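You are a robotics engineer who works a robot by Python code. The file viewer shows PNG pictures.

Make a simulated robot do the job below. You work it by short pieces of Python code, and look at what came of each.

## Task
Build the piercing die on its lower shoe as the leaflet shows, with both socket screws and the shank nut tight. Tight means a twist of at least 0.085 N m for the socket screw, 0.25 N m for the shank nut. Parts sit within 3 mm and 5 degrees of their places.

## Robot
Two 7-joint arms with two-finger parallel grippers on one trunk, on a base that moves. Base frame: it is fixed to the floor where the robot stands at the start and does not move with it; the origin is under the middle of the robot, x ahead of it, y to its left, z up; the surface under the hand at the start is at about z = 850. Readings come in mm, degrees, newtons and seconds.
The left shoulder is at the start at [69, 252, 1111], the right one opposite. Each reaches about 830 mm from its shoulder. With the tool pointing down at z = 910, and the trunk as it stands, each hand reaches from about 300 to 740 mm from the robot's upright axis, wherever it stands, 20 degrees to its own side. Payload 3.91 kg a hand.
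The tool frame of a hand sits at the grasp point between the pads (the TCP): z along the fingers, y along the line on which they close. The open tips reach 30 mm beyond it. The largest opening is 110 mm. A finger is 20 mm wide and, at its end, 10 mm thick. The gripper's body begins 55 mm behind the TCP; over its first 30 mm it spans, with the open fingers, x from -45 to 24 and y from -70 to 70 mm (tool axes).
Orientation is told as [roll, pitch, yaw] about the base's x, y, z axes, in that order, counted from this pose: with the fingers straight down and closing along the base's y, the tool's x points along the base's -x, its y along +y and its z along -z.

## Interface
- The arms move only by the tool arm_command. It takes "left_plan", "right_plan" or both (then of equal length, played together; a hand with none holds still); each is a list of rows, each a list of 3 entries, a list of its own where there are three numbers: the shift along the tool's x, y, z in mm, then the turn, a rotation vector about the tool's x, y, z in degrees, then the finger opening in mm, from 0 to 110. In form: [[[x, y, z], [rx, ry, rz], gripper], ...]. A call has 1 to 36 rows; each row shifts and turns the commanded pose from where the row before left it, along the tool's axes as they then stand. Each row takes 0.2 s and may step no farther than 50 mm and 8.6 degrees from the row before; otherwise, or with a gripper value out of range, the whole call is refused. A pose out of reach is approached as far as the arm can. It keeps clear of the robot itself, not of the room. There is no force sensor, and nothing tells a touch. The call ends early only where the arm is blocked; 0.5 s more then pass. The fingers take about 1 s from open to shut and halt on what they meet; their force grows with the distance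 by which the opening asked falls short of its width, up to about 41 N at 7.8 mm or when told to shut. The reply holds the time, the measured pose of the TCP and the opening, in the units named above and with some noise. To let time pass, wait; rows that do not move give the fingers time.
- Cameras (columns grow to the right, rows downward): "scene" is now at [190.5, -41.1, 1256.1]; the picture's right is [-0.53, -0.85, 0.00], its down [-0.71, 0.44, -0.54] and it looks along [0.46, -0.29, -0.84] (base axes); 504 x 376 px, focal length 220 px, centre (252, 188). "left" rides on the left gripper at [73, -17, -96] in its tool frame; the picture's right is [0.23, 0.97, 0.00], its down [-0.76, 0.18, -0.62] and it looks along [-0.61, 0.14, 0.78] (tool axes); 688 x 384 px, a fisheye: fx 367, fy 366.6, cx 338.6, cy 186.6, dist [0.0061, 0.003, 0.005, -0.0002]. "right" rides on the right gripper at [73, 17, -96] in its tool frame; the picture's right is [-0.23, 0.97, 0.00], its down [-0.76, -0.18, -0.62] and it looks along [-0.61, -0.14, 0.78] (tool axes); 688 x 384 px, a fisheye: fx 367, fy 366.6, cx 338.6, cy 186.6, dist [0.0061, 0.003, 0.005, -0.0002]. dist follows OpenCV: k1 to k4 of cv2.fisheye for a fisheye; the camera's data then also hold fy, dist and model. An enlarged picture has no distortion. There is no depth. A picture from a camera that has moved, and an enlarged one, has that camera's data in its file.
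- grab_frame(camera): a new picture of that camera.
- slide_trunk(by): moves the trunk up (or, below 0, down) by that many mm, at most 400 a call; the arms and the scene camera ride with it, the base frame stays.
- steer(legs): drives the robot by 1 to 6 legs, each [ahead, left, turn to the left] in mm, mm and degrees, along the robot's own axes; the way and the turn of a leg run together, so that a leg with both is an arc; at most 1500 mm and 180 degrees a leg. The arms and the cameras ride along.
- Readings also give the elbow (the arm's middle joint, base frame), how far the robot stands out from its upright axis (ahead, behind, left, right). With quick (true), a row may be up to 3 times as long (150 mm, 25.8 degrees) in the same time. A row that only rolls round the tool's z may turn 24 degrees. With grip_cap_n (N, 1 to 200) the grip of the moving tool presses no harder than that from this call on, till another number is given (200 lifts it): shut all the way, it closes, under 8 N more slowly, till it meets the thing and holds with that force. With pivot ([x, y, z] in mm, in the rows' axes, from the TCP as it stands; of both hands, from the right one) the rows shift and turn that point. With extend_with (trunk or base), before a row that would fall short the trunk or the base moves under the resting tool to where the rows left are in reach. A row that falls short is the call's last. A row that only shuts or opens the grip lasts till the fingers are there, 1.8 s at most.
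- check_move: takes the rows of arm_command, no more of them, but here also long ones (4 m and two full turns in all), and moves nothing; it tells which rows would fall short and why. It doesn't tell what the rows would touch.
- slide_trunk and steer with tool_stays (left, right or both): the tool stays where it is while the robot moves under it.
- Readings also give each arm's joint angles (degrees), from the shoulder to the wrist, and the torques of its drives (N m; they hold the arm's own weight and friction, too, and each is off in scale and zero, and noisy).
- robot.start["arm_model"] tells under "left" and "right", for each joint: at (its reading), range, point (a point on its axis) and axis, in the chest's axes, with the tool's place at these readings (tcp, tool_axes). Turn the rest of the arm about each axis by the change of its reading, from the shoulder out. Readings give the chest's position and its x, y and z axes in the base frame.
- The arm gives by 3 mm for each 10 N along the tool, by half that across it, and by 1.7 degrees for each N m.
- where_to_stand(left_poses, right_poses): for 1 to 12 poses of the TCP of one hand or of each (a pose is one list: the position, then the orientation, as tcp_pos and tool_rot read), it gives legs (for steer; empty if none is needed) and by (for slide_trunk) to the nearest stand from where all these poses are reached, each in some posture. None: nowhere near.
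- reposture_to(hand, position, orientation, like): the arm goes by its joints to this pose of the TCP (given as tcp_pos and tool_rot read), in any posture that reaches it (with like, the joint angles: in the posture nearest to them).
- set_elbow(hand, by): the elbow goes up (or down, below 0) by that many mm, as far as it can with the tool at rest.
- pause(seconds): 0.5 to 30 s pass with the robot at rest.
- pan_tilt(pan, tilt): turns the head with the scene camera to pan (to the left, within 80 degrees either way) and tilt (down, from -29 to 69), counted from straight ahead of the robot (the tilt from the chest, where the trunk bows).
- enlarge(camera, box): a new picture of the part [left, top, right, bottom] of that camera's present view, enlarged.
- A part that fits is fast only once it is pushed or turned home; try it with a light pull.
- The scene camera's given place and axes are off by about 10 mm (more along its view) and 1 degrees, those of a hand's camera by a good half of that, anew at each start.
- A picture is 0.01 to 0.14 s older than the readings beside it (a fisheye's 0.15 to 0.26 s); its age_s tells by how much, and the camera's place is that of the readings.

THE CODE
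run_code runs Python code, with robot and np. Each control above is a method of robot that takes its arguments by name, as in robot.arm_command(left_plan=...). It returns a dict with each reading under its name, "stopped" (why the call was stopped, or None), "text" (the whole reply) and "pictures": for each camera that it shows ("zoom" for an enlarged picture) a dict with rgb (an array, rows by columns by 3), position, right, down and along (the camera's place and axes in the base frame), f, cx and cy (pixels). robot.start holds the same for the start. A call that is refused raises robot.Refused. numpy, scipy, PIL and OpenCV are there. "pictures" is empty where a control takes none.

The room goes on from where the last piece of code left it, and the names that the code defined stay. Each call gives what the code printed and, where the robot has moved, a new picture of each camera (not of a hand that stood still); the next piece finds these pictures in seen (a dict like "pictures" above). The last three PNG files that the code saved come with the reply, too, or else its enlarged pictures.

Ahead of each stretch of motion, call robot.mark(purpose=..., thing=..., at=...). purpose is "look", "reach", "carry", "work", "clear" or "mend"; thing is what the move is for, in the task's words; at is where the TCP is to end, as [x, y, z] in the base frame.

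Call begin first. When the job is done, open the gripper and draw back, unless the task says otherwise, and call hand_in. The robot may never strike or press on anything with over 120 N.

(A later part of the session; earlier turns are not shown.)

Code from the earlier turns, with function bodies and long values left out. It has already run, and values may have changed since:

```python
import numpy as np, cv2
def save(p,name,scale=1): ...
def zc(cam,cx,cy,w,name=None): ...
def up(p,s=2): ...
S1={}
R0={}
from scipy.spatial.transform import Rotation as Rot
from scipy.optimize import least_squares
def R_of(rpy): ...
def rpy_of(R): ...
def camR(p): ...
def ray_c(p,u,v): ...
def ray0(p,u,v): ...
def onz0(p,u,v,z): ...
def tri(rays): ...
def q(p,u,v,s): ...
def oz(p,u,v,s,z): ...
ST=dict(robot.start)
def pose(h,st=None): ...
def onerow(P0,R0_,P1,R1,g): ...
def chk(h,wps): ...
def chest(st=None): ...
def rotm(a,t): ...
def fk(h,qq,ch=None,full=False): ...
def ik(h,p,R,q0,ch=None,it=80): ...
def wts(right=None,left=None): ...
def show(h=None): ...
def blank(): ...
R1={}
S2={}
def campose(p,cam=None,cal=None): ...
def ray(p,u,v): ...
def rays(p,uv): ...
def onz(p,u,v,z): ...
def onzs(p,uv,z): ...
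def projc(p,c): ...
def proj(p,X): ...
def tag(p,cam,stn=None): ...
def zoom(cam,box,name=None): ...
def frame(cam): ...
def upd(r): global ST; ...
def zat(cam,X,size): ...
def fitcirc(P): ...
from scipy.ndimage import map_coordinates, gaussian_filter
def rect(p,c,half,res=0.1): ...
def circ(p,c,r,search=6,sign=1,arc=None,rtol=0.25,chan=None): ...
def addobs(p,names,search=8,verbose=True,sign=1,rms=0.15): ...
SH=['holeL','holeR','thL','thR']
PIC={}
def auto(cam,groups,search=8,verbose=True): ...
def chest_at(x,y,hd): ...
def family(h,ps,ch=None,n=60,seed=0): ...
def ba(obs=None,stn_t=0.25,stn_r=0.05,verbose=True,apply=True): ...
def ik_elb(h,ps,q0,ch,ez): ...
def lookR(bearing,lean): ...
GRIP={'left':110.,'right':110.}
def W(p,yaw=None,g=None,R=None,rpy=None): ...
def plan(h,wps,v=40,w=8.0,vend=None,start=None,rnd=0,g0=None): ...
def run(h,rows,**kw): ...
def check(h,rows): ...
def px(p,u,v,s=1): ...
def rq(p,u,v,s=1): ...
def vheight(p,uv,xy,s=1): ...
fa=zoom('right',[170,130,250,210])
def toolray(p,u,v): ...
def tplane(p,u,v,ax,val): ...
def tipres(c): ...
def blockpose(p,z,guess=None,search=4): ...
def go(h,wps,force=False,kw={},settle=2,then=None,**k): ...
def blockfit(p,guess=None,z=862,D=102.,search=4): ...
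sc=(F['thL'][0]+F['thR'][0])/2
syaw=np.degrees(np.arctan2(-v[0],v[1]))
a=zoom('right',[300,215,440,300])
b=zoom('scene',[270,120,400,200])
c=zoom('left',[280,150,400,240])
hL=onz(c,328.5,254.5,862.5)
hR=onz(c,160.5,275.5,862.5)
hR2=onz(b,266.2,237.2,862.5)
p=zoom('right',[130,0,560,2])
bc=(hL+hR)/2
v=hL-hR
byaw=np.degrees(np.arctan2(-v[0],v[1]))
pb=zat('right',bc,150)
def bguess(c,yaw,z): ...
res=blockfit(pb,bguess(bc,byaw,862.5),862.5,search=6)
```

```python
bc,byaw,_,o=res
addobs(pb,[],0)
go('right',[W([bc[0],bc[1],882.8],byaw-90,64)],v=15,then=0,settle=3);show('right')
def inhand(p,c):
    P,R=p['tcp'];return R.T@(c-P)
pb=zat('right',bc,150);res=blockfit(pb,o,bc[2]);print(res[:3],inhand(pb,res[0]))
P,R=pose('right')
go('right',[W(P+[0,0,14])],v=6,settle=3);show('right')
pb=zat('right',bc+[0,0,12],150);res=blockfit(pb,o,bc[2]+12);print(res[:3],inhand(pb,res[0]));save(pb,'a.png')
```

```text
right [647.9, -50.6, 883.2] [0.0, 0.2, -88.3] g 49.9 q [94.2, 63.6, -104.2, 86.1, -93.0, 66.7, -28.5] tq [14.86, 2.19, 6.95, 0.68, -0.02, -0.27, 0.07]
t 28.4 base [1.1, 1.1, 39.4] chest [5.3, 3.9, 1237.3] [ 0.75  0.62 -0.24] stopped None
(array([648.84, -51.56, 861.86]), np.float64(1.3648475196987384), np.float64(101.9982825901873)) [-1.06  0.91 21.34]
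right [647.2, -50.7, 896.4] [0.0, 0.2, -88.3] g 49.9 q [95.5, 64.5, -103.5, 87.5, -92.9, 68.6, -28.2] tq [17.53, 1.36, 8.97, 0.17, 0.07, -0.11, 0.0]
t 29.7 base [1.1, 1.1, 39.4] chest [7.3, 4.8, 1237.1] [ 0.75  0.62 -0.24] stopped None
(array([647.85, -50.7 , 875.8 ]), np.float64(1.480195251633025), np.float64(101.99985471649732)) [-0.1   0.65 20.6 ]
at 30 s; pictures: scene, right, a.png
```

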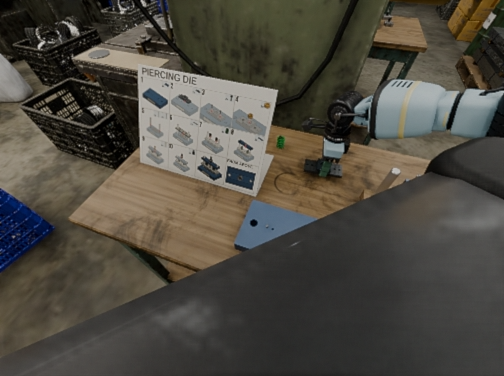

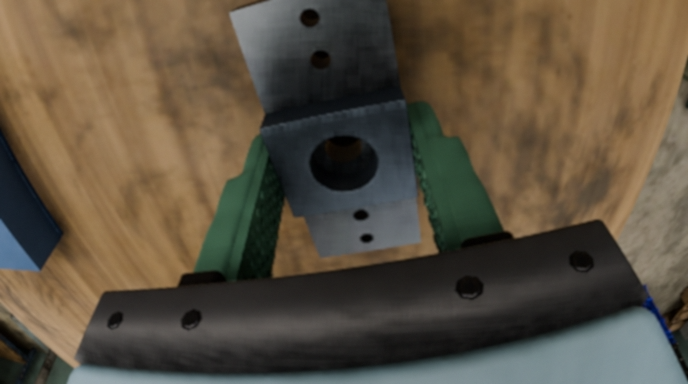

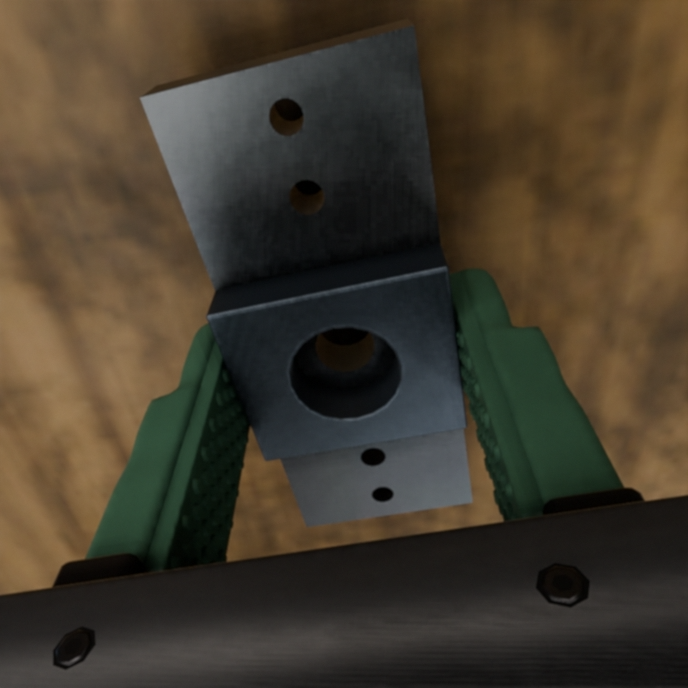

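```python
def C(c,r,pol=1,arc=(0,360),n=36):
    th=np.radians(np.linspace(arc[0],arc[1],n,endpoint=False));e=np.c_[np.cos(th),np.sin(th),0*th]
    return dict(X=np.array(c,float)+e*r,T=np.c_[-e[:,1],e[:,0],0*th],N=e,pol=pol)
def Sg(a,b,n=16,pol=0,nrm=None):
    a=np.array(a,float);b=np.array(b,float);s=np.linspace(.06,.94,n)[:,None];T=np.tile((b-a)/np.linalg.norm(b-a),(n,1))
    return dict(X=a+(b-a)*s,T=T,N=None if nrm is None else np.tile(np.array(nrm,float),(n,1)),pol=pol)
def edges(p,X,T,N,pol,w,img=None):
    if img is None: img=gaussian_filter(p['rgb'].astype(float),(0.8,0.8,0))
    uv=proj(p,X);t=proj(p,X+T*.05)-uv;t/=np.linalg.norm(t,axis=1)[:,None];n=np.c_[t[:,1],-t[:,0]]
    if N is not None: n*=np.sign(((proj(p,X+N*.05)-uv)*n).sum(1))[:,None]
    s=np.arange(-w,w+.01,.5);Q=uv[:,None]+n[:,None]*s[None,:,None]-.5
    V=np.stack([np.mean([map_coordinates(np.sqrt(img[...,k]+4),[Q[...,1]+t[:,None,1]*j,Q[...,0]+t[:,None,0]*j],order=1,cval=np.nan) for j in(-1,0,1)],0) for k in range(3)],-1)
    G=np.nan_to_num(np.gradient(V,axis=1));g=np.linalg.norm(G,axis=2) if pol==0 else np.clip(G.mean(2)*pol*1.7,0,None)
    gi=(g*np.exp(-(s/(1.2*w))**2)).argmax(1);m=g[np.arange(len(g)),gi]
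    ww=np.clip(g-.6*m[:,None],0,None)*(np.abs(s[None]-s[gi][:,None])<=3);d=(ww*s).sum(1)/(ww.sum(1)+1e-9)
    return uv+n*d[:,None],n,m>0.02
def fitpose(ps,model,c,R,ws=(10,5,3,3),free=(1,1,1,1,1,1),draw=None,prior=None):
    """pose (c,R) of an edge model in one or more pictures; rotations about base axes"""
    if isinstance(ps,dict): ps=[ps];model=[model]
    c=np.array(c,float);free=np.array(free,bool);c0=c.copy();R00=R.copy()
    ims=[gaussian_filter(p['rgb'].astype(float),(0.8,0.8,0)) for p in ps]
    for w in ws:
        D=[]
        for p,mod,im in zip(ps,model,ims):
            Xs=[];Us=[];Ns=[]
            for m in mod:
                U,n,ok=edges(p,c+m['X']@R.T,m['T']@R.T,None if m['N'] is None else m['N']@R.T,m['pol'],w,im);Xs.append(m['X'][ok]);Us.append(U[ok]);Ns.append(n[ok])
            D.append((p,np.concatenate(Xs),np.concatenate(Us),np.concatenate(Ns)))
        def ap(x):
            y=np.zeros(6);y[free]=x;return c+y[:3],Rot.from_rotvec(np.radians(y[3:])).as_matrix()@R
        def f(x):
            c2,R2=ap(x);o=[((proj(p,c2+X@R2.T)-U)*N).sum(1) for p,X,U,N in D]
            if prior is not None: o.append(np.r_[c2-c0,Rot.from_matrix(R2@R00.T).as_rotvec(degrees=True)]/np.array(prior))
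            return np.concatenate(o)
        s=least_squares(f,np.zeros(free.sum()),loss='cauchy',f_scale=max(w/5,.6));c,R=ap(s.x)
    if draw:
        outs=[]
        for p,X,U,N in D:
            im=up(p,1.5).copy()
            for u in proj(p,c+X@R.T): cv2.circle(im,(int(u[0]*1.5),int(u[1]*1.5)),1,(255,0,0),-1)
            outs.append(im)
        save(outs[0],draw)
    return c,R,float(np.median(np.abs(s.fun)))
def Rz(y): return rotm([0,0,1],np.radians(y))
def eul(R): return Rot.from_matrix(R).as_euler('xyz',degrees=True)
MB=[C([0,51,0],3.13),C([0,36,0],3.38),C([0,-36,0],3.38),C([0,-51,0],3.13),C([0,0,12],12.35),
    Sg([-25,60,0],[25,60,0]),Sg([-25,-60,0],[25,-60,0]),Sg([-25,21,12],[25,21,12]),Sg([-25,-21,12],[25,-21,12]),
    Sg([-25,60,0],[-25,25,0]),Sg([25,60,0],[25,25,0]),Sg([-25,-60,0],[-25,-35,0]),Sg([25,-60,0],[25,-35,0])]
cB,RBk,e=fitpose(pb,MB,res[0],Rz(res[1]),draw='a.png');print(cB,eul(RBk),e,inhand(pb,cB))
print(fitpose(pb,MB[:5],cB,RBk,free=(1,1,1,1,0,1)))
```

```text
[647.92 -50.74 875.9 ] [-0.05  0.03  1.51] 0.6873459529939107 [-0.13  0.72 20.5 ]
(array([647.79, -51.06, 874.93]), array([[ 1.  , -0.03,  0.  ],
       [ 0.03,  1.  ,  0.  ],
       [-0.  , -0.  ,  1.  ]]), 0.5299266633532491)
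at 30 s; pictures: a.png
```

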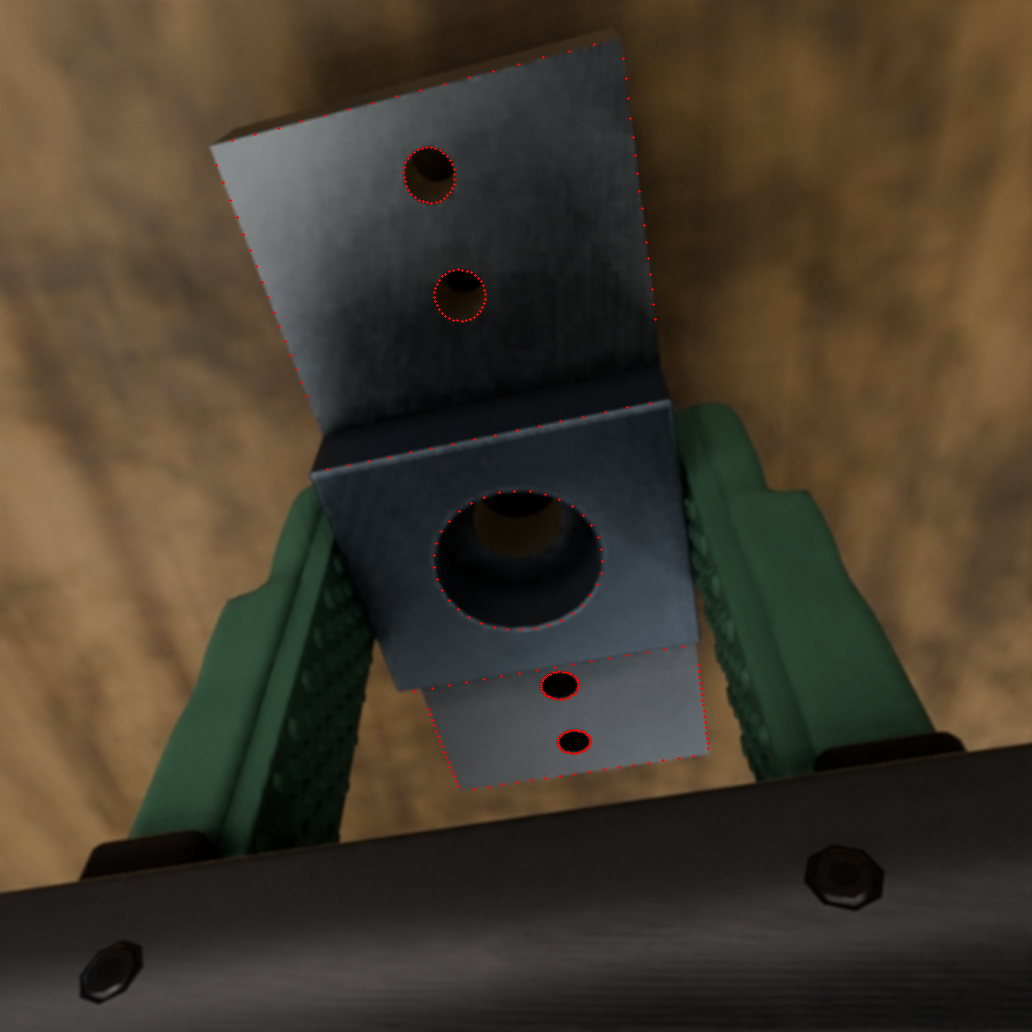

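```python
MS=[C([0,88,0],10.95,n=48),C([0,-88,0],8.45,n=48),C([0,36,0],3.0),C([0,-36,0],3.0)]
cS,RS,e=fitpose(PIC['shoe_close'],MS,sc,Rz(syaw),free=(1,1,1,0,0,1));print(cS,eul(RS),e)
pp=PIC['shoe_close'];print([RS.T@(onz(pp,u,v,cS[2])-cS) for u,v in((121,574),(618,477))])
syaw=eul(RS)[2];sc=cS
robot.mark(purpose="carry", thing="die block", at=[378,28,918])
P,R=pose('right')
go('right',[W(P+[-10,2,50]),W([sc[0]+20,sc[1]-6,955],syaw-90),W([sc[0],sc[1],938],syaw-90)],v=22,rnd=18,settle=3);show('right')
P,R=pose('right');pb=zat('right',P+R@[12,0,30],220)
cB,RBk,e=fitpose(pb,MB,P+R@[-.1,.7,20.5],Rz(ST['right_tool_rot'][2]+90),draw='a.png');print(cB,eul(RBk),e,inhand(pb,cB))
pl=zat('left',sc+[0,0,15],150);save(pl,'b.png')
```

```text
[377.96  28.64 885.17] [ 0.    0.   -4.86] 0.5242578685789798
[array([  69.77, -115.  ,    0.  ]), array([ 70.44, 115.6 ,   0.  ])]
right [377.6, 29.8, 938.1] [0.0, -0.2, -94.8] g 49.9 q [97.7, 55.2, -105.0, 134.5, -107.0, 78.5, 35.9] tq [14.4, 0.12, 7.47, 2.54, 0.07, -0.06, -0.01]
t 33.8 base [1.1, 1.1, 39.4] chest [7.9, 4.7, 1236.5] [ 0.75  0.62 -0.25] stopped None
[378.87  29.26 917.47] [-0.64 -0.43 -5.07] 0.7930006703646253 [-0.36  1.31 20.63]
at 34 s; pictures: scene, right, a.png, b.png
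```

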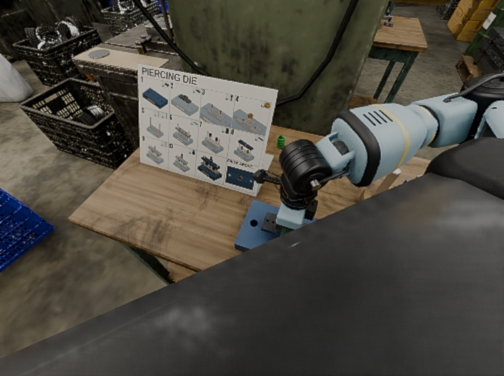

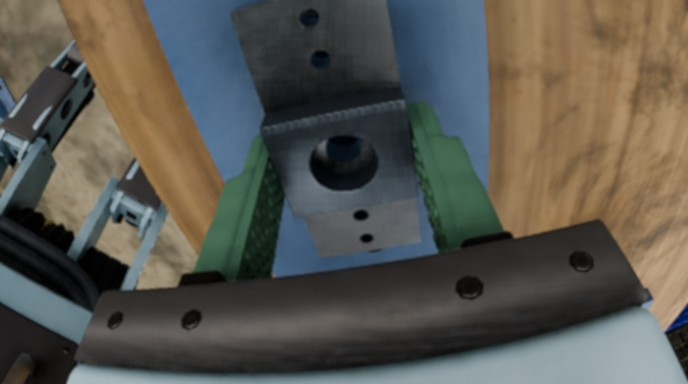

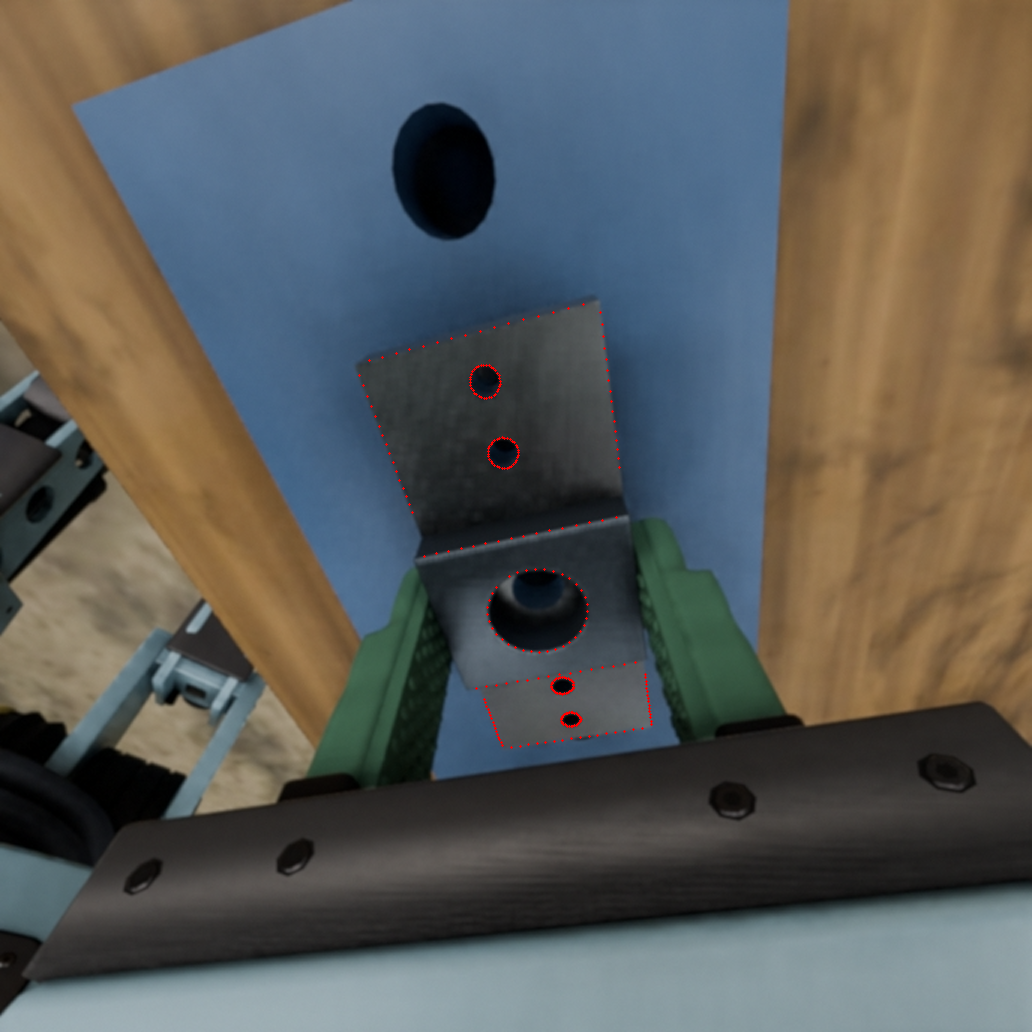

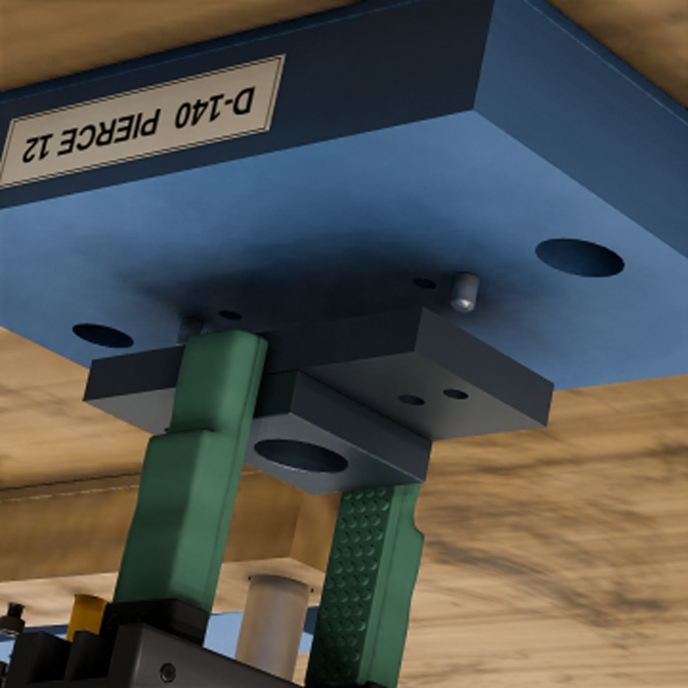

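```python
for p in [fa,PIC[('right',5,'blk')],PIC['shoe_close'],pb]:
    P,R=p['tcp'];print(R.T@(p['position']-P),eul(R.T@camR(p)))
MSr=[C([0,88,0],10.95,n=48),Sg([-70,115.3,0],[0,115.3,0]),Sg([-70,115,0],[-70,0,0],24),Sg([70,100,0],[70,0,0],24)]
c1,R1_,e=fitpose(pb,MSr,cS,RS,free=(1,1,1,0,0,1),ws=(12,6,3,3),draw='a.png');print('shoe in right',c1,eul(R1_),e)
print('block - shoe',R1_.T@(cB-c1),eul(R1_.T@RBk))
MSl=MS+[Sg([-70,115.3,0],[60,115.3,0]),Sg([-70,115,0],[-70,-20,0],24)]
c2,R2_,e=fitpose(pl,MSl,cS,RS,free=(1,1,1,0,0,1),ws=(12,6,3,3));print('shoe in left',c2,eul(R2_),e)
MBl=[MB[0],MB[1],MB[4],MB[5],MB[7],MB[9],MB[10],MB[11],Sg([-25,60,-12],[25,60,-12]),Sg([25,60,-12],[25,60,0],6),Sg([-25,-60,-12],[-25,-60,0],6),Sg([-25,60,-12],[-25,60,0],6)]
c3,R3_,e=fitpose(pl,MBl,cB+c2-c1,RBk,ws=(8,4,3,3),draw='b.png',prior=[1,1,.3,.3,.3,.3]);print('block in left',R2_.T@(c3-c2),eul(R2_.T@R3_),e)
```

```text
[ 72.93  17.51 -95.48] [-38.43  -0.07 103.24]
[ 71.1   16.73 -95.05] [-38.65   0.01 103.09]
[ 72.04  18.49 -96.52] [-38.6    0.01 103.14]
[ 72.2   18.9  -96.75] [-38.55  -0.03 103.3 ]
shoe in right [377.59  27.14 885.91] [ 0.    0.   -4.84] 0.22059224128419447
block - shoe [ 1.09  2.22 31.57] [-0.64 -0.43 -0.23]
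shoe in left [379.47  27.51 885.75] [ 0.    0.   -4.81] 0.23089549560086087
block in left [ 1.46  2.05 32.17] [-0.38  0.16 -0.17] 0.25429699287712515
at 34 s; pictures: a.png, b.png
```

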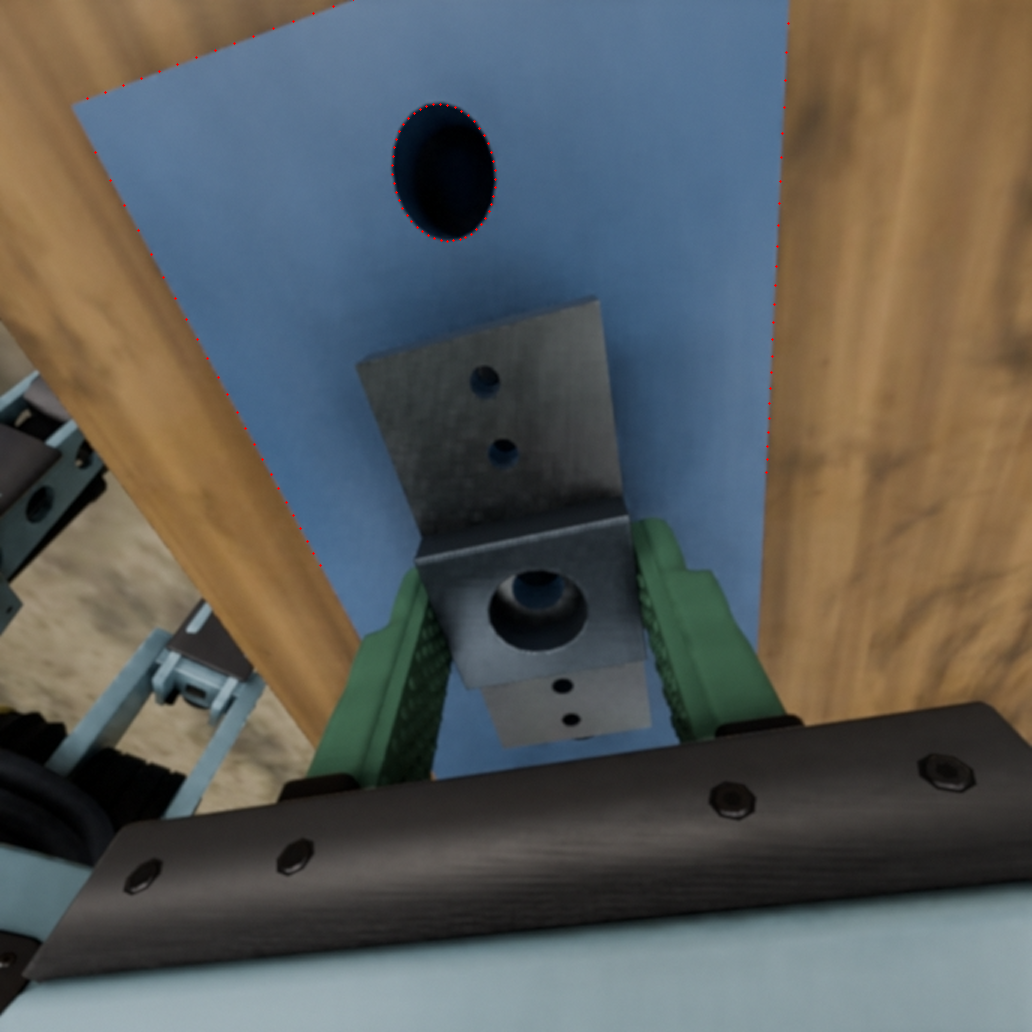

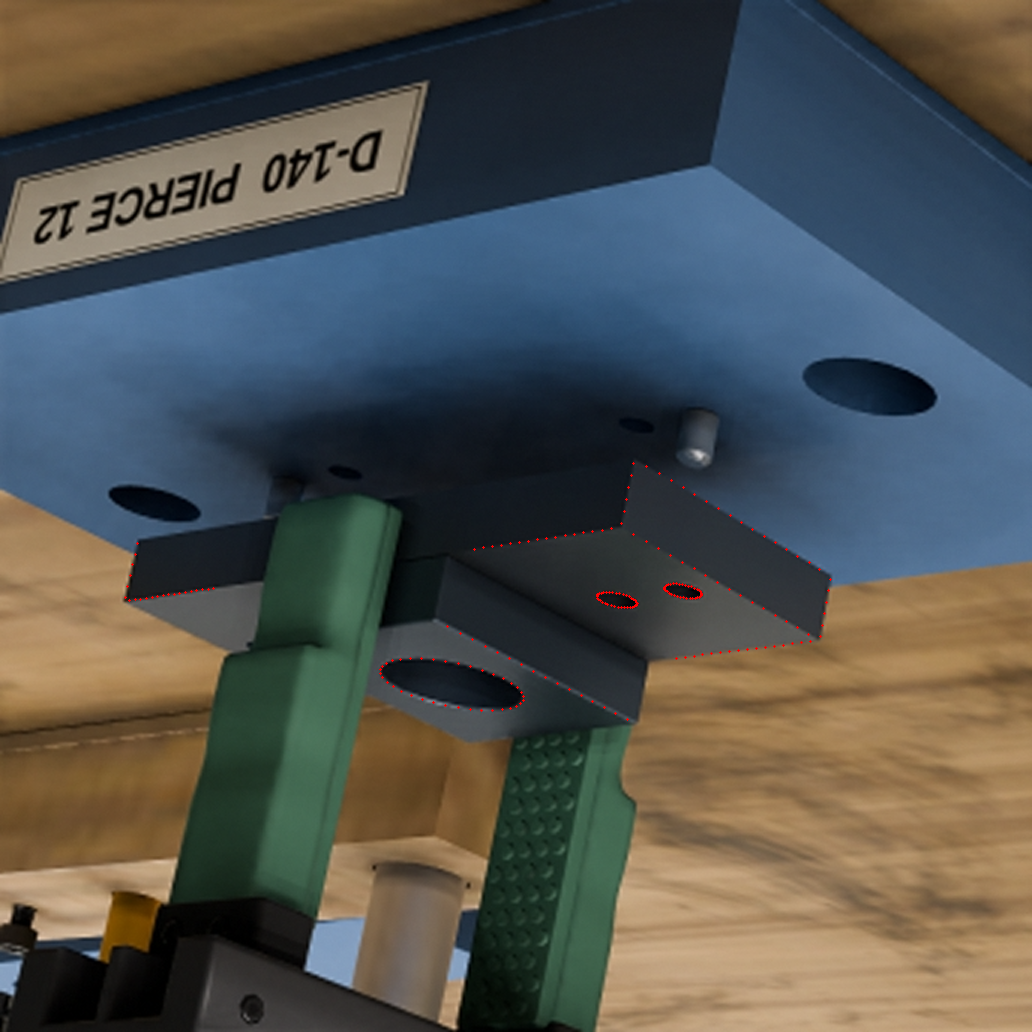

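```python
def nudge(h,dp,dr=(0,0,0),n=3,g=None,settle=3,about=None,**kw):
    """shift dp and turn dr (base axes) of the commanded pose; the turn is about the base point 'about'"""
    P,R=pose(h);dR=Rot.from_rotvec(np.radians(dr)).as_matrix();P1=P+np.array(dp,float)
    if about is not None: P1=P1+(dR-np.eye(3))@(P-np.array(about))
    g=GRIP[h] if g is None else g;rows=[];Pa,Ra=P,R
    for s in np.arange(1,n+1)/n:
        Pb=P+(P1-P)*s;Rb=Rot.from_rotvec(np.radians(dr)*s).as_matrix()@R;rows.append(onerow(Pa,Ra,Pb,Rb,g));Pa,Ra=Pb,Rb
    return run(h,rows+[[[0,0,0],[0,0,0],float(g)]]*settle,**kw)
def meas_block(dz=0,draw=True):
    global cB,RBk,pb,pl,rel
    P,R=pose('right');pb=zat('right',P+R@[12,0,30],220);p2=zat('right',P+R@[0,0,20],150)
    cB,RBk,e=fitpose(p2,MB,P+R@[-.3,1.0,20.5],Rz(ST['right_tool_rot'][2]+90))
    c1,R1_,e1=fitpose(pb,MSr,cS,RS,free=(1,1,1,0,0,1),ws=(12,6,3,3));rel=R1_.T@(cB-c1)
    print('right: block-shoe',rel,eul(R1_.T@RBk),e,e1,'shoe',c1,'inhand',inhand(pb,cB))
    pl=zat('left',sc+[0,0,15],150);c2,R2_,e=fitpose(pl,MSl,cS,RS,free=(1,1,1,0,0,1),ws=(12,6,3,3))
    c3,R3_,e=fitpose(pl,MBl,cB+c2-c1,RBk,ws=(8,4,3,3),prior=[1,1,.3,.3,.3,.3]);print('left: block-shoe',R2_.T@(c3-c2),eul(R2_.T@R3_),e)
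    if draw: save(np.ascontiguousarray(pl['rgb'][::-1,::-1]),'a.png')
    else: blank()
nudge('right',RS@[-1.25,-2.15,-9.0],(0.45,0.1,0.2),about=cB);show('right');meas_block()
```

```text
right [376.4, 26.4, 929.3] [-0.3, 0.2, -94.9] g 49.9 q [96.3, 55.7, -105.6, 134.6, -109.0, 77.4, 36.0] tq [14.75, 0.2, 7.46, 2.84, 0.07, -0.05, 0.01]
t 35.1 base [1.1, 1.1, 39.4] chest [7.8, 4.7, 1236.5] [ 0.75  0.62 -0.25] stopped None
right: block-shoe [-0.66 -0.99 22.14] [-0.19 -0.02 -0.22] 0.752210158119291 0.28990149877983606 shoe [377.96  26.72 885.61] inhand [-0.62  0.98 21.55]
left: block-shoe [-0.71 -0.86 22.72] [ 0.02  0.18 -0.21] 0.2918324685253215
at 35 s; pictures: scene, right, a.png
```

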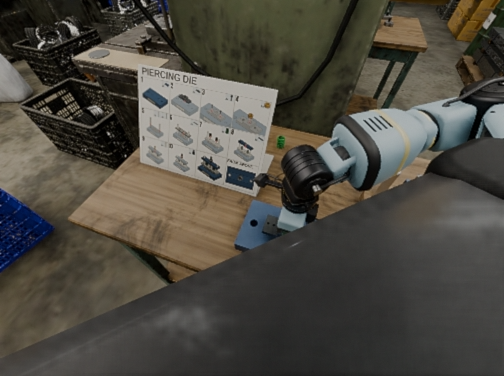

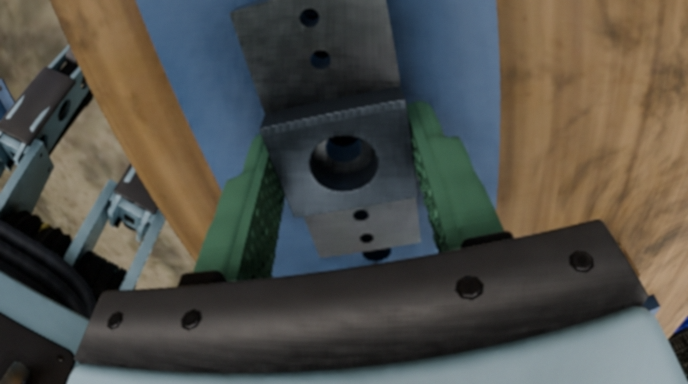

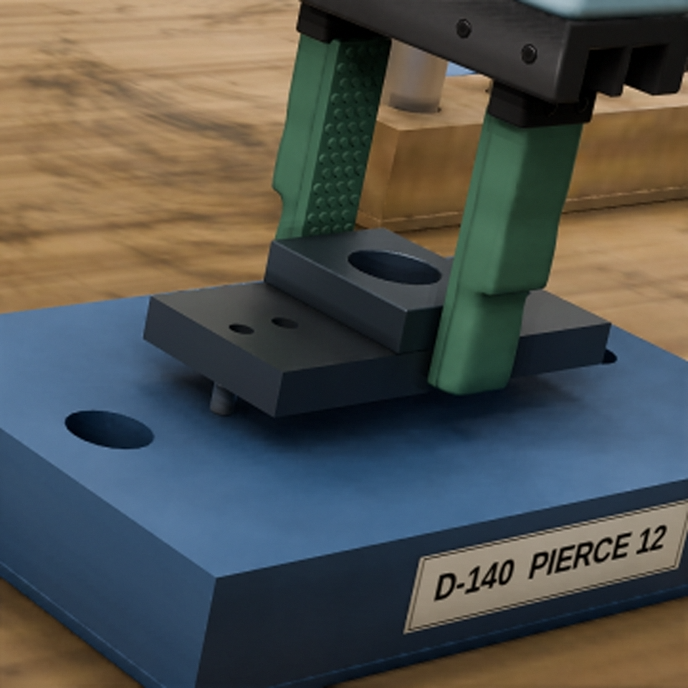

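```python
nudge('right',RS@[0.55,0.75,-3.5],(0,0,0.15),about=cB,n=3);show('right');meas_block()
```

```text
right [377.8, 27.0, 925.0] [-0.2, 0.2, -94.9] g 49.9 q [95.8, 55.4, -105.8, 134.1, -109.5, 77.1, 35.9] tq [14.48, 0.27, 7.39, 2.96, 0.04, -0.01, 0.05]
t 36.4 base [1.1, 1.1, 39.4] chest [7.8, 4.8, 1236.4] [ 0.75  0.62 -0.25] stopped None
right: block-shoe [-0.09  0.01 18.59] [-0.22 -0.04 -0.23] 0.726173203096464 0.35893488867518963 shoe [378.22  26.34 885.51] inhand [-0.68  0.46 20.89]
left: block-shoe [ 0.04 -0.01 18.88] [ 0.07  0.35 -0.21] 0.2244971904160038
at 36 s; pictures: scene, right, a.png
```

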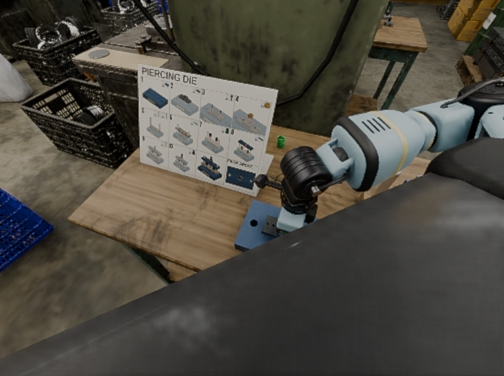

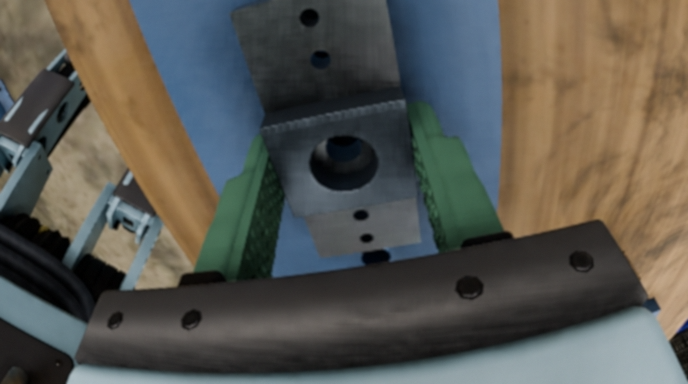

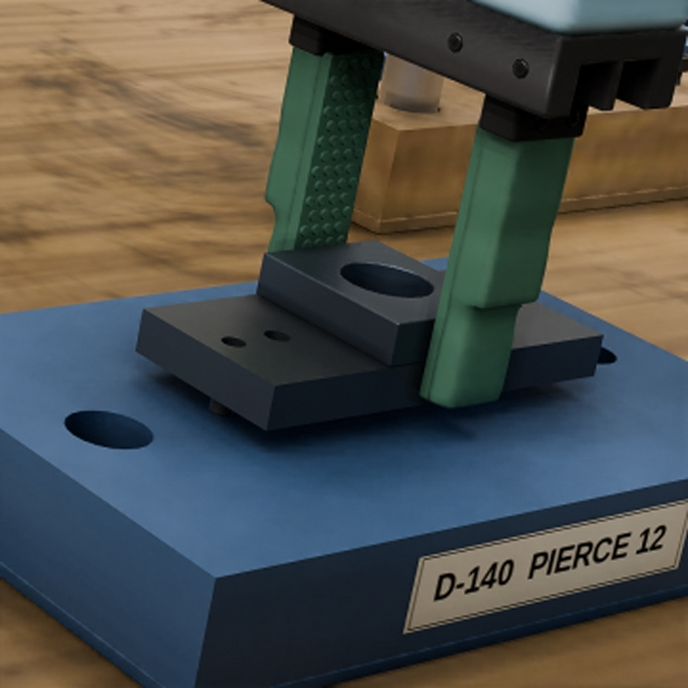

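```python
robot.mark(purpose="work", thing="die block", at=[378,27,918])
nudge('right',[0,0,-10.5],n=5);show('right');meas_block()
```

```text
right [377.4, 26.2, 918.0] [0.0, 0.2, -94.5] g 49.9 q [94.9, 55.1, -106.2, 133.6, -110.7, 76.7, 35.6] tq [12.22, 0.61, 5.23, 1.96, 0.01, -0.13, -0.18]
t 38.1 base [1.1, 1.1, 39.4] chest [5.9, 4.4, 1237.1] [ 0.75  0.62 -0.25] stopped None
right: block-shoe [-0.17 -0.01 11.75] [-0.11 -0.2   0.14] 0.5438208086964589 0.32752693583060877 shoe [376.73  26.9  886.08] inhand [ 0.56 -0.89 20.17]
left: block-shoe [-0.01 -0.19 11.94] [0.03 0.17 0.23] 0.25281548913375473
at 38 s; pictures: scene, right, a.png
```

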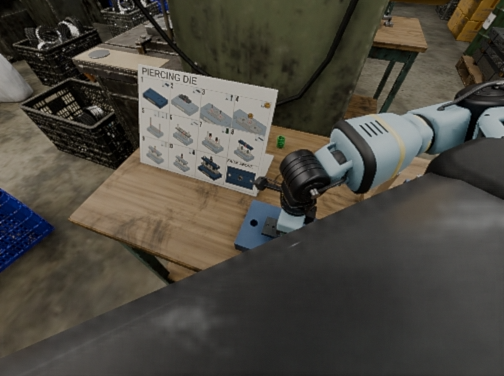

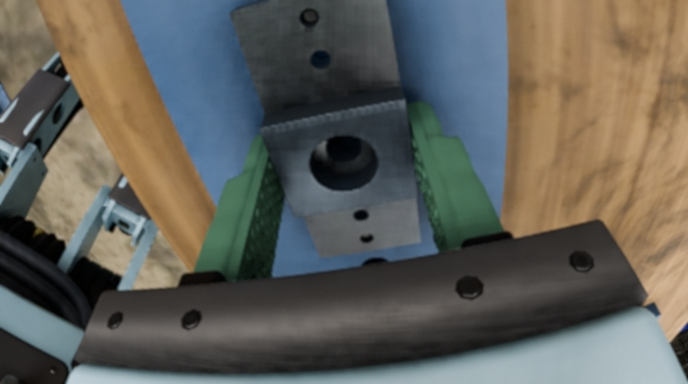

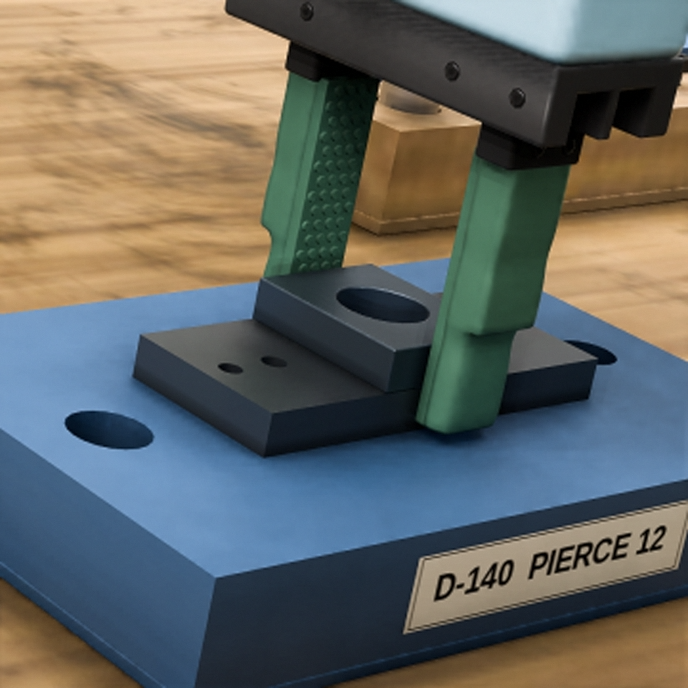

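```python
o_,R_=campose(fa);P0,R0t=fa['tcp'];CT=(R_.T@(P0-o_),R_.T@R0t)   # true tool frame in the right camera's frame
def tcpv(p):
    o,R=campose(p);return o+R@CT[0],R@CT[1]
def inhand(p,c):
    P,R=tcpv(p);return R.T@(np.array(c)-P)
print(inhand(pb,cB))
addobs(pb,['holeL'],3,False)
robot.mark(purpose="clear", thing="die block", at=[385,20,1040])
P,R=pose('right')
rows=[[[0,0,0],[0,0,0],64.]];GRIP['right']=64.
rows+=plan('right',[W(P+[0,0,50],g=64),W([410,0,1060],-80,50)],v=40,rnd=20)
print(check('right',rows));run('right',rows)
robot.mark(purpose="reach", thing="socket screw", at=[543,-350,915])
r=upd(robot.steer(legs=[[0,0,-29]]));r=upd(robot.pause(seconds=0.5));show()
K={}
for cam in('left','scene','right'):
    K[cam]=zat(cam,[540,-385,930],200)
save(np.ascontiguousarray(up(K['left'],1.5)[::-1,::-1]),'a.png');save(up(K['scene']),'b.png');save(up(K['right'],1.5),'c.png')
```

```text
[ 0.71 -0.07 21.76]
every row is in reach
left [307.7, 381.8, 1101.0] [0.4, -35.3, -77.7] g 110.1 q [81.7, 82.1, -61.9, 117.5, 118.5, -75.5, -55.3] tq [8.5, 5.26, 6.88, 0.58, 0.48, 0.2, 0.09]
right [357.8, -198.3, 1056.5] [0.0, 0.3, -109.2] g 50.5 q [110.8, 65.6, -94.5, 137.4, -86.9, 88.9, 11.2] tq [11.58, -1.59, 6.11, -0.03, 0.08, -0.07, 0.01]
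t 43.1 base [0.3, 0.6, 10.4] chest [7.1, 1.9, 1237.8] [ 0.95  0.17 -0.24] stopped None
at 43 s; pictures: scene, right, left, a.png, b.png, c.png
```

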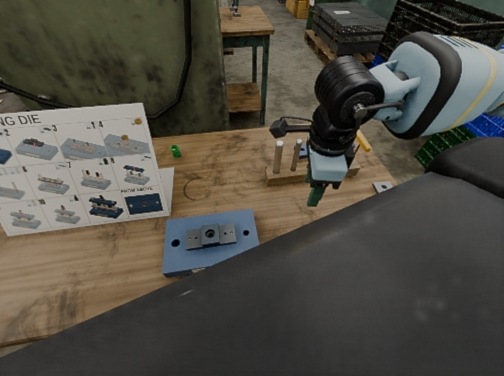

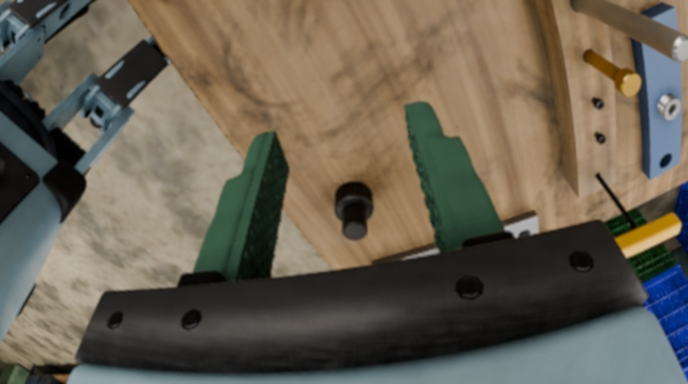

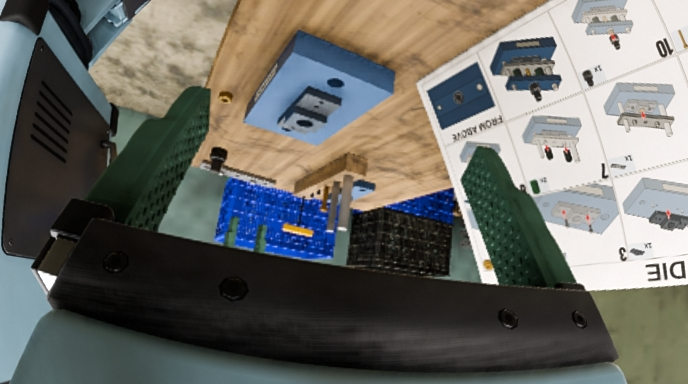

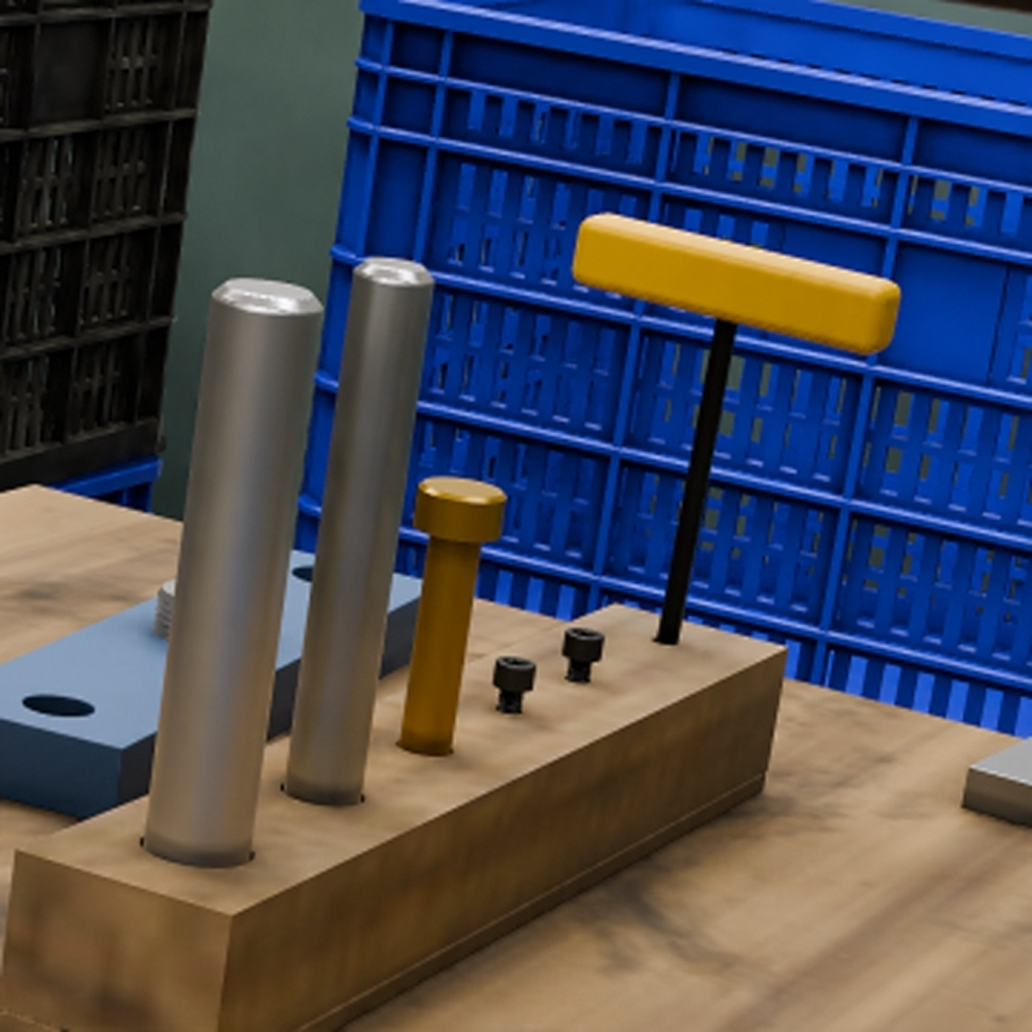

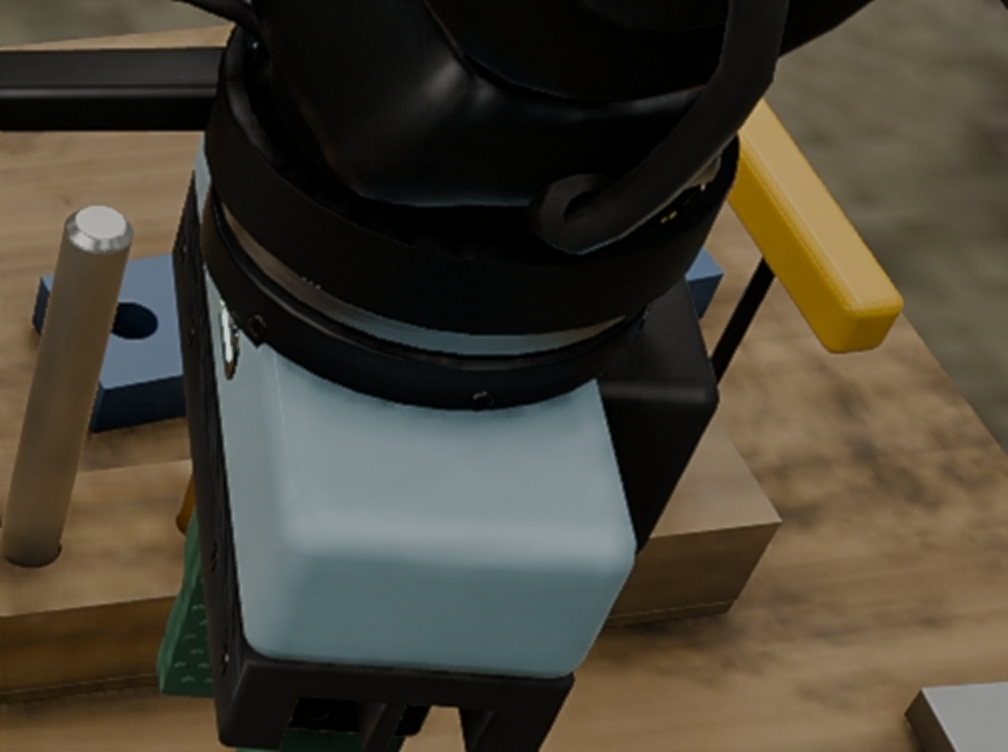

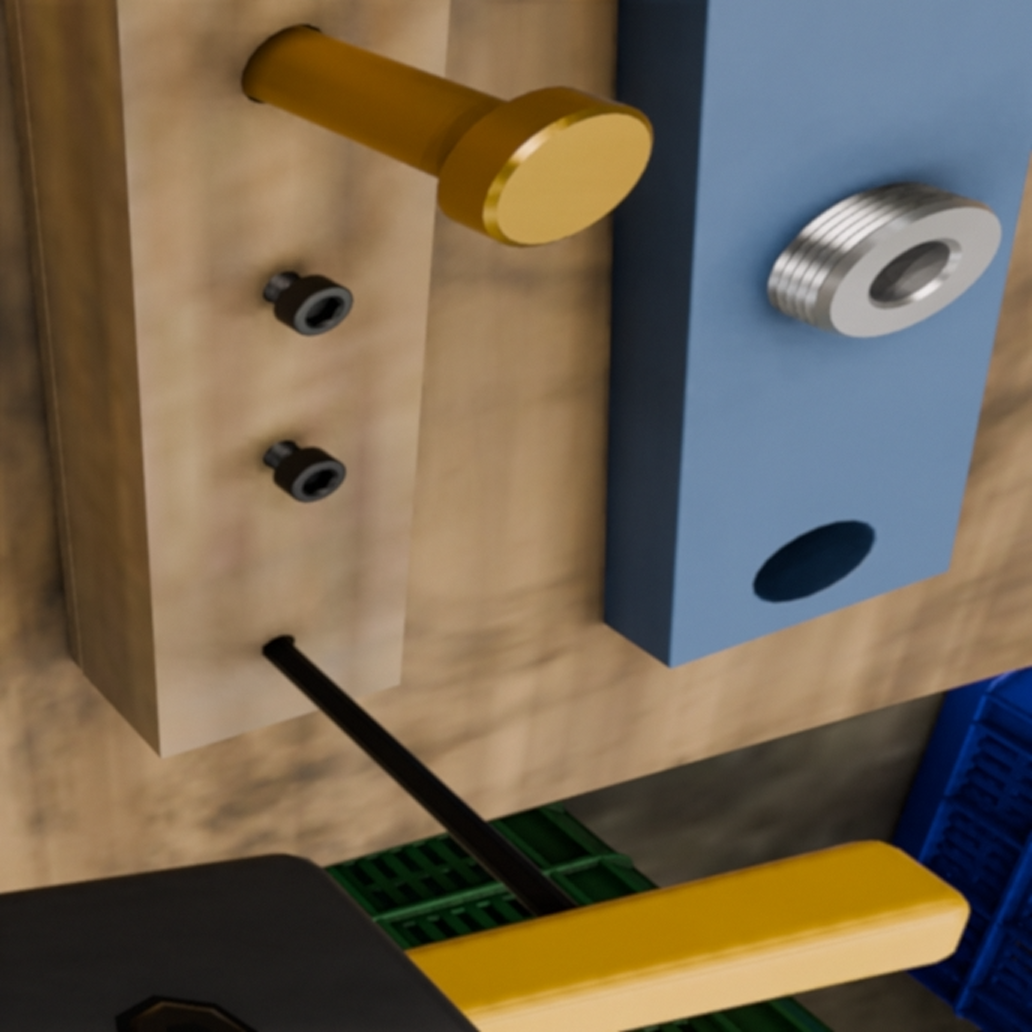

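```python
def fl(p,u,v,s=1.5): 
    H,W_=p['rgb'].shape[:2];return ray(p,W_-(u+.5)/s,H-(v+.5)/s)
kl,kr,ks=K['left'],K['right'],K['scene']
T={'s1':[fl(kl,515,662),rq(kr,326,312,1.5),rq(R1['key'],886,314,1.5)],
's2':[fl(kl,584,634),rq(kr,322,480,1.5),rq(R1['key'],673,341,1.5)],
's1b':[fl(kl,510,709),rq(kr,283,289,1.5)],
'punch':[fl(kl,462,488),rq(kr,575,177,1.5),rq(R0['rack'],552,524,1.5)],
'keyb':[fl(kl,667,639),rq(kr,279,645,1.5),rq(R1['key'],396,346,1.5)],
'pilT':[fl(kl,267,289),rq(R0['rack'],913,602,1.5),rq(S1['rack'],578,89,2)],
'pilS':[fl(kl,393,266),rq(R0['rack'],718,622,1.5),rq(ks,98,221,2)],
'hnear':[fl(kl,888,282),rq(R1['key'],192,419,1.5),rq(ks,872,308,2)],
'hfar':[fl(kl,592,216),rq(R1['key'],343,836,1.5)],
'boss':[rq(kr,915,273,1.5),rq(R1['key'],729,780,1.5),rq(S2['rack'],620,199,2)],
'rackc':[fl(kl,785,645),rq(kr,161,757,1.5),rq(ks,781,521,2)]}
PT={}
for k,v in T.items():
    X,e=tri(v);PT[k]=X;print(k,X,e)
def vh(r,xy):
    o,d=r;t=((np.array(xy[:2])-o[:2])@d[:2])/(d[:2]@d[:2]);return o+d*t
print('shaft top',vh(fl(kl,727,318),PT['keyb']),'handle top',vh(fl(kl,738,245),PT['keyb']))
def wid(p,X,px_,s=1.5):
    o,R=campose(p);return px_/s*((X-o)@R)[2]/p['f']
print('pil',wid(kl,PT['pilT'],112),wid(kl,PT['pilS'],81),'punch',wid(kl,PT['punch'],89),wid(kl,PT['punch'],50),'screw',wid(kl,PT['s1'],42),wid(kl,PT['s1'],24),'shaft',wid(kl,PT['keyb'],22))
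print('head under',vh(fl(kl,513,686),PT['s1']),'punch head under',vh(fl(kl,457,531),PT['punch']))
p=zat('right',[277,-355,880],90);save(p,'a.png');K['nut']=p
K['nutl']=zat('left',[277,-355,880],90);save(np.ascontiguousarray(K['nutl']['rgb'][::-1,::-1]),'b.png')
```

```text
s1 [ 536.89 -346.28  902.65] [0.95 1.41 2.35]
s2 [ 533.63 -386.01  902.45] [1.13 1.24 2.36]
s1b [ 535.6  -346.97  890.44] [0.1 0.1]
punch [ 540.3  -302.46  950.53] [0.21 0.63 0.5 ]
keyb [ 528.34 -440.47  891.41] [1.29 1.37 2.56]
pilT [ 550.08 -198.77 1004.99] [0.45 0.53 0.75]
pilS [ 545.56 -253.68 1005.2 ] [0.26 0.49 0.74]
hnear [ 485.4  -434.29  993.38] [0.57 1.98 1.57]
hfar [ 566.52 -442.43  994.83] [1.33 1.33]
boss [ 646.12 -415.32  882.82] [1.96 2.47 0.74]
rackc [ 501.45 -464.54  890.23] [0.71 1.17 0.74]
shaft top [ 525.56 -441.25  975.76] handle top [ 525.84 -441.17  994.34]
pil 21.865595534416634 16.812586618098127 punch 19.802053812264944 11.124749332733115 screw 9.909277402958313 5.662444230261893 shaft 5.6734360072883385
head under [ 535.74 -346.65  896.24] punch head under [ 539.93 -302.59  940.85]
at 43 s; pictures: a.png, b.png
```

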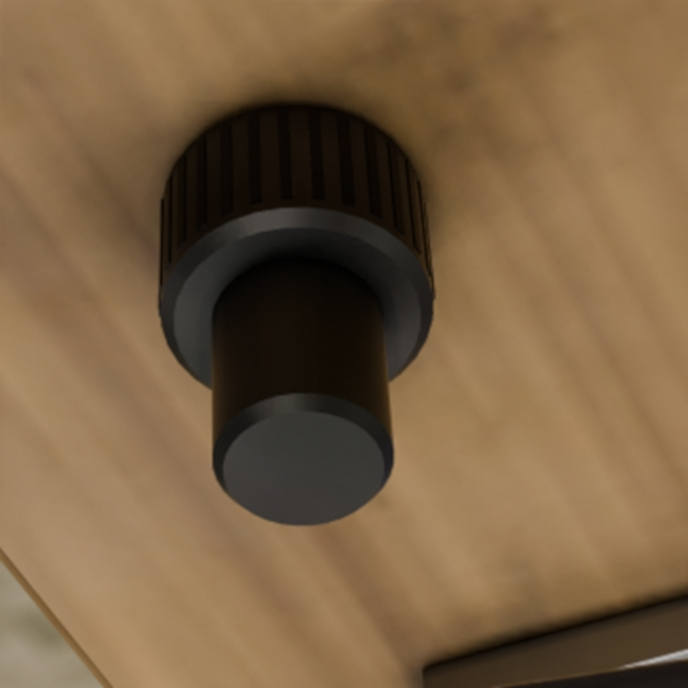

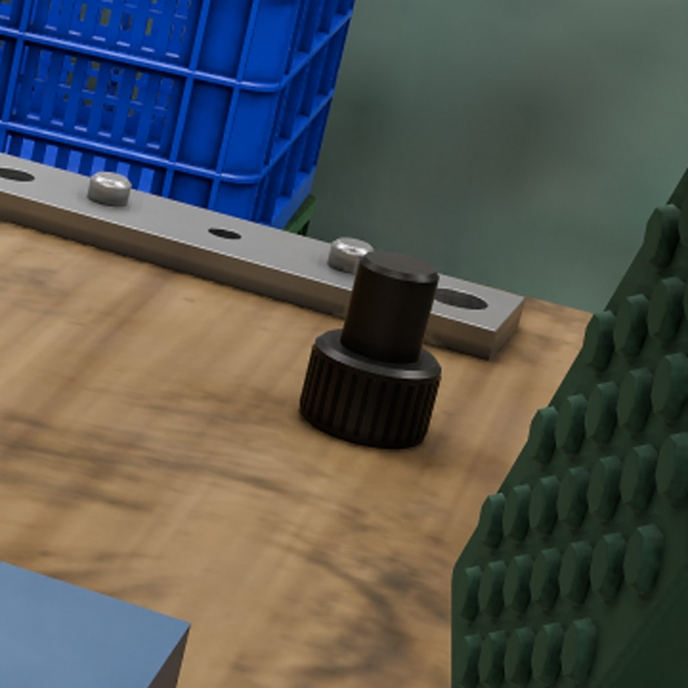

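```python
P,R=pose('right');co=P+R@[73,17,-96]
p=zat('scene',P+R@[30,0,-70],190);im=up(p,2).copy()
def dl_(a,b,col=(255,0,0)):
    u=proj(p,[P+R@a,P+R@b])*2;cv2.line(im,tuple(int(x) for x in u[0]),tuple(int(x) for x in u[1]),col,1)
for y in(-70,70):
    dl_([-45,y,-55],[24,y,-55]);dl_([-45,y,-85],[24,y,-85])
for x in(-45,24): dl_([x,-70,-55],[x,70,-55]);dl_([x,-70,-55],[x,-70,-85])
dl_([73,17,-96],[73,17,-76],(0,255,0));dl_([73,17,-96],[93,17,-96],(0,255,255));dl_([73,17,-96],[73,-3,-96],(255,255,0))
save(im,'a.png')
```

```text
at 43 s; pictures: a.png
```

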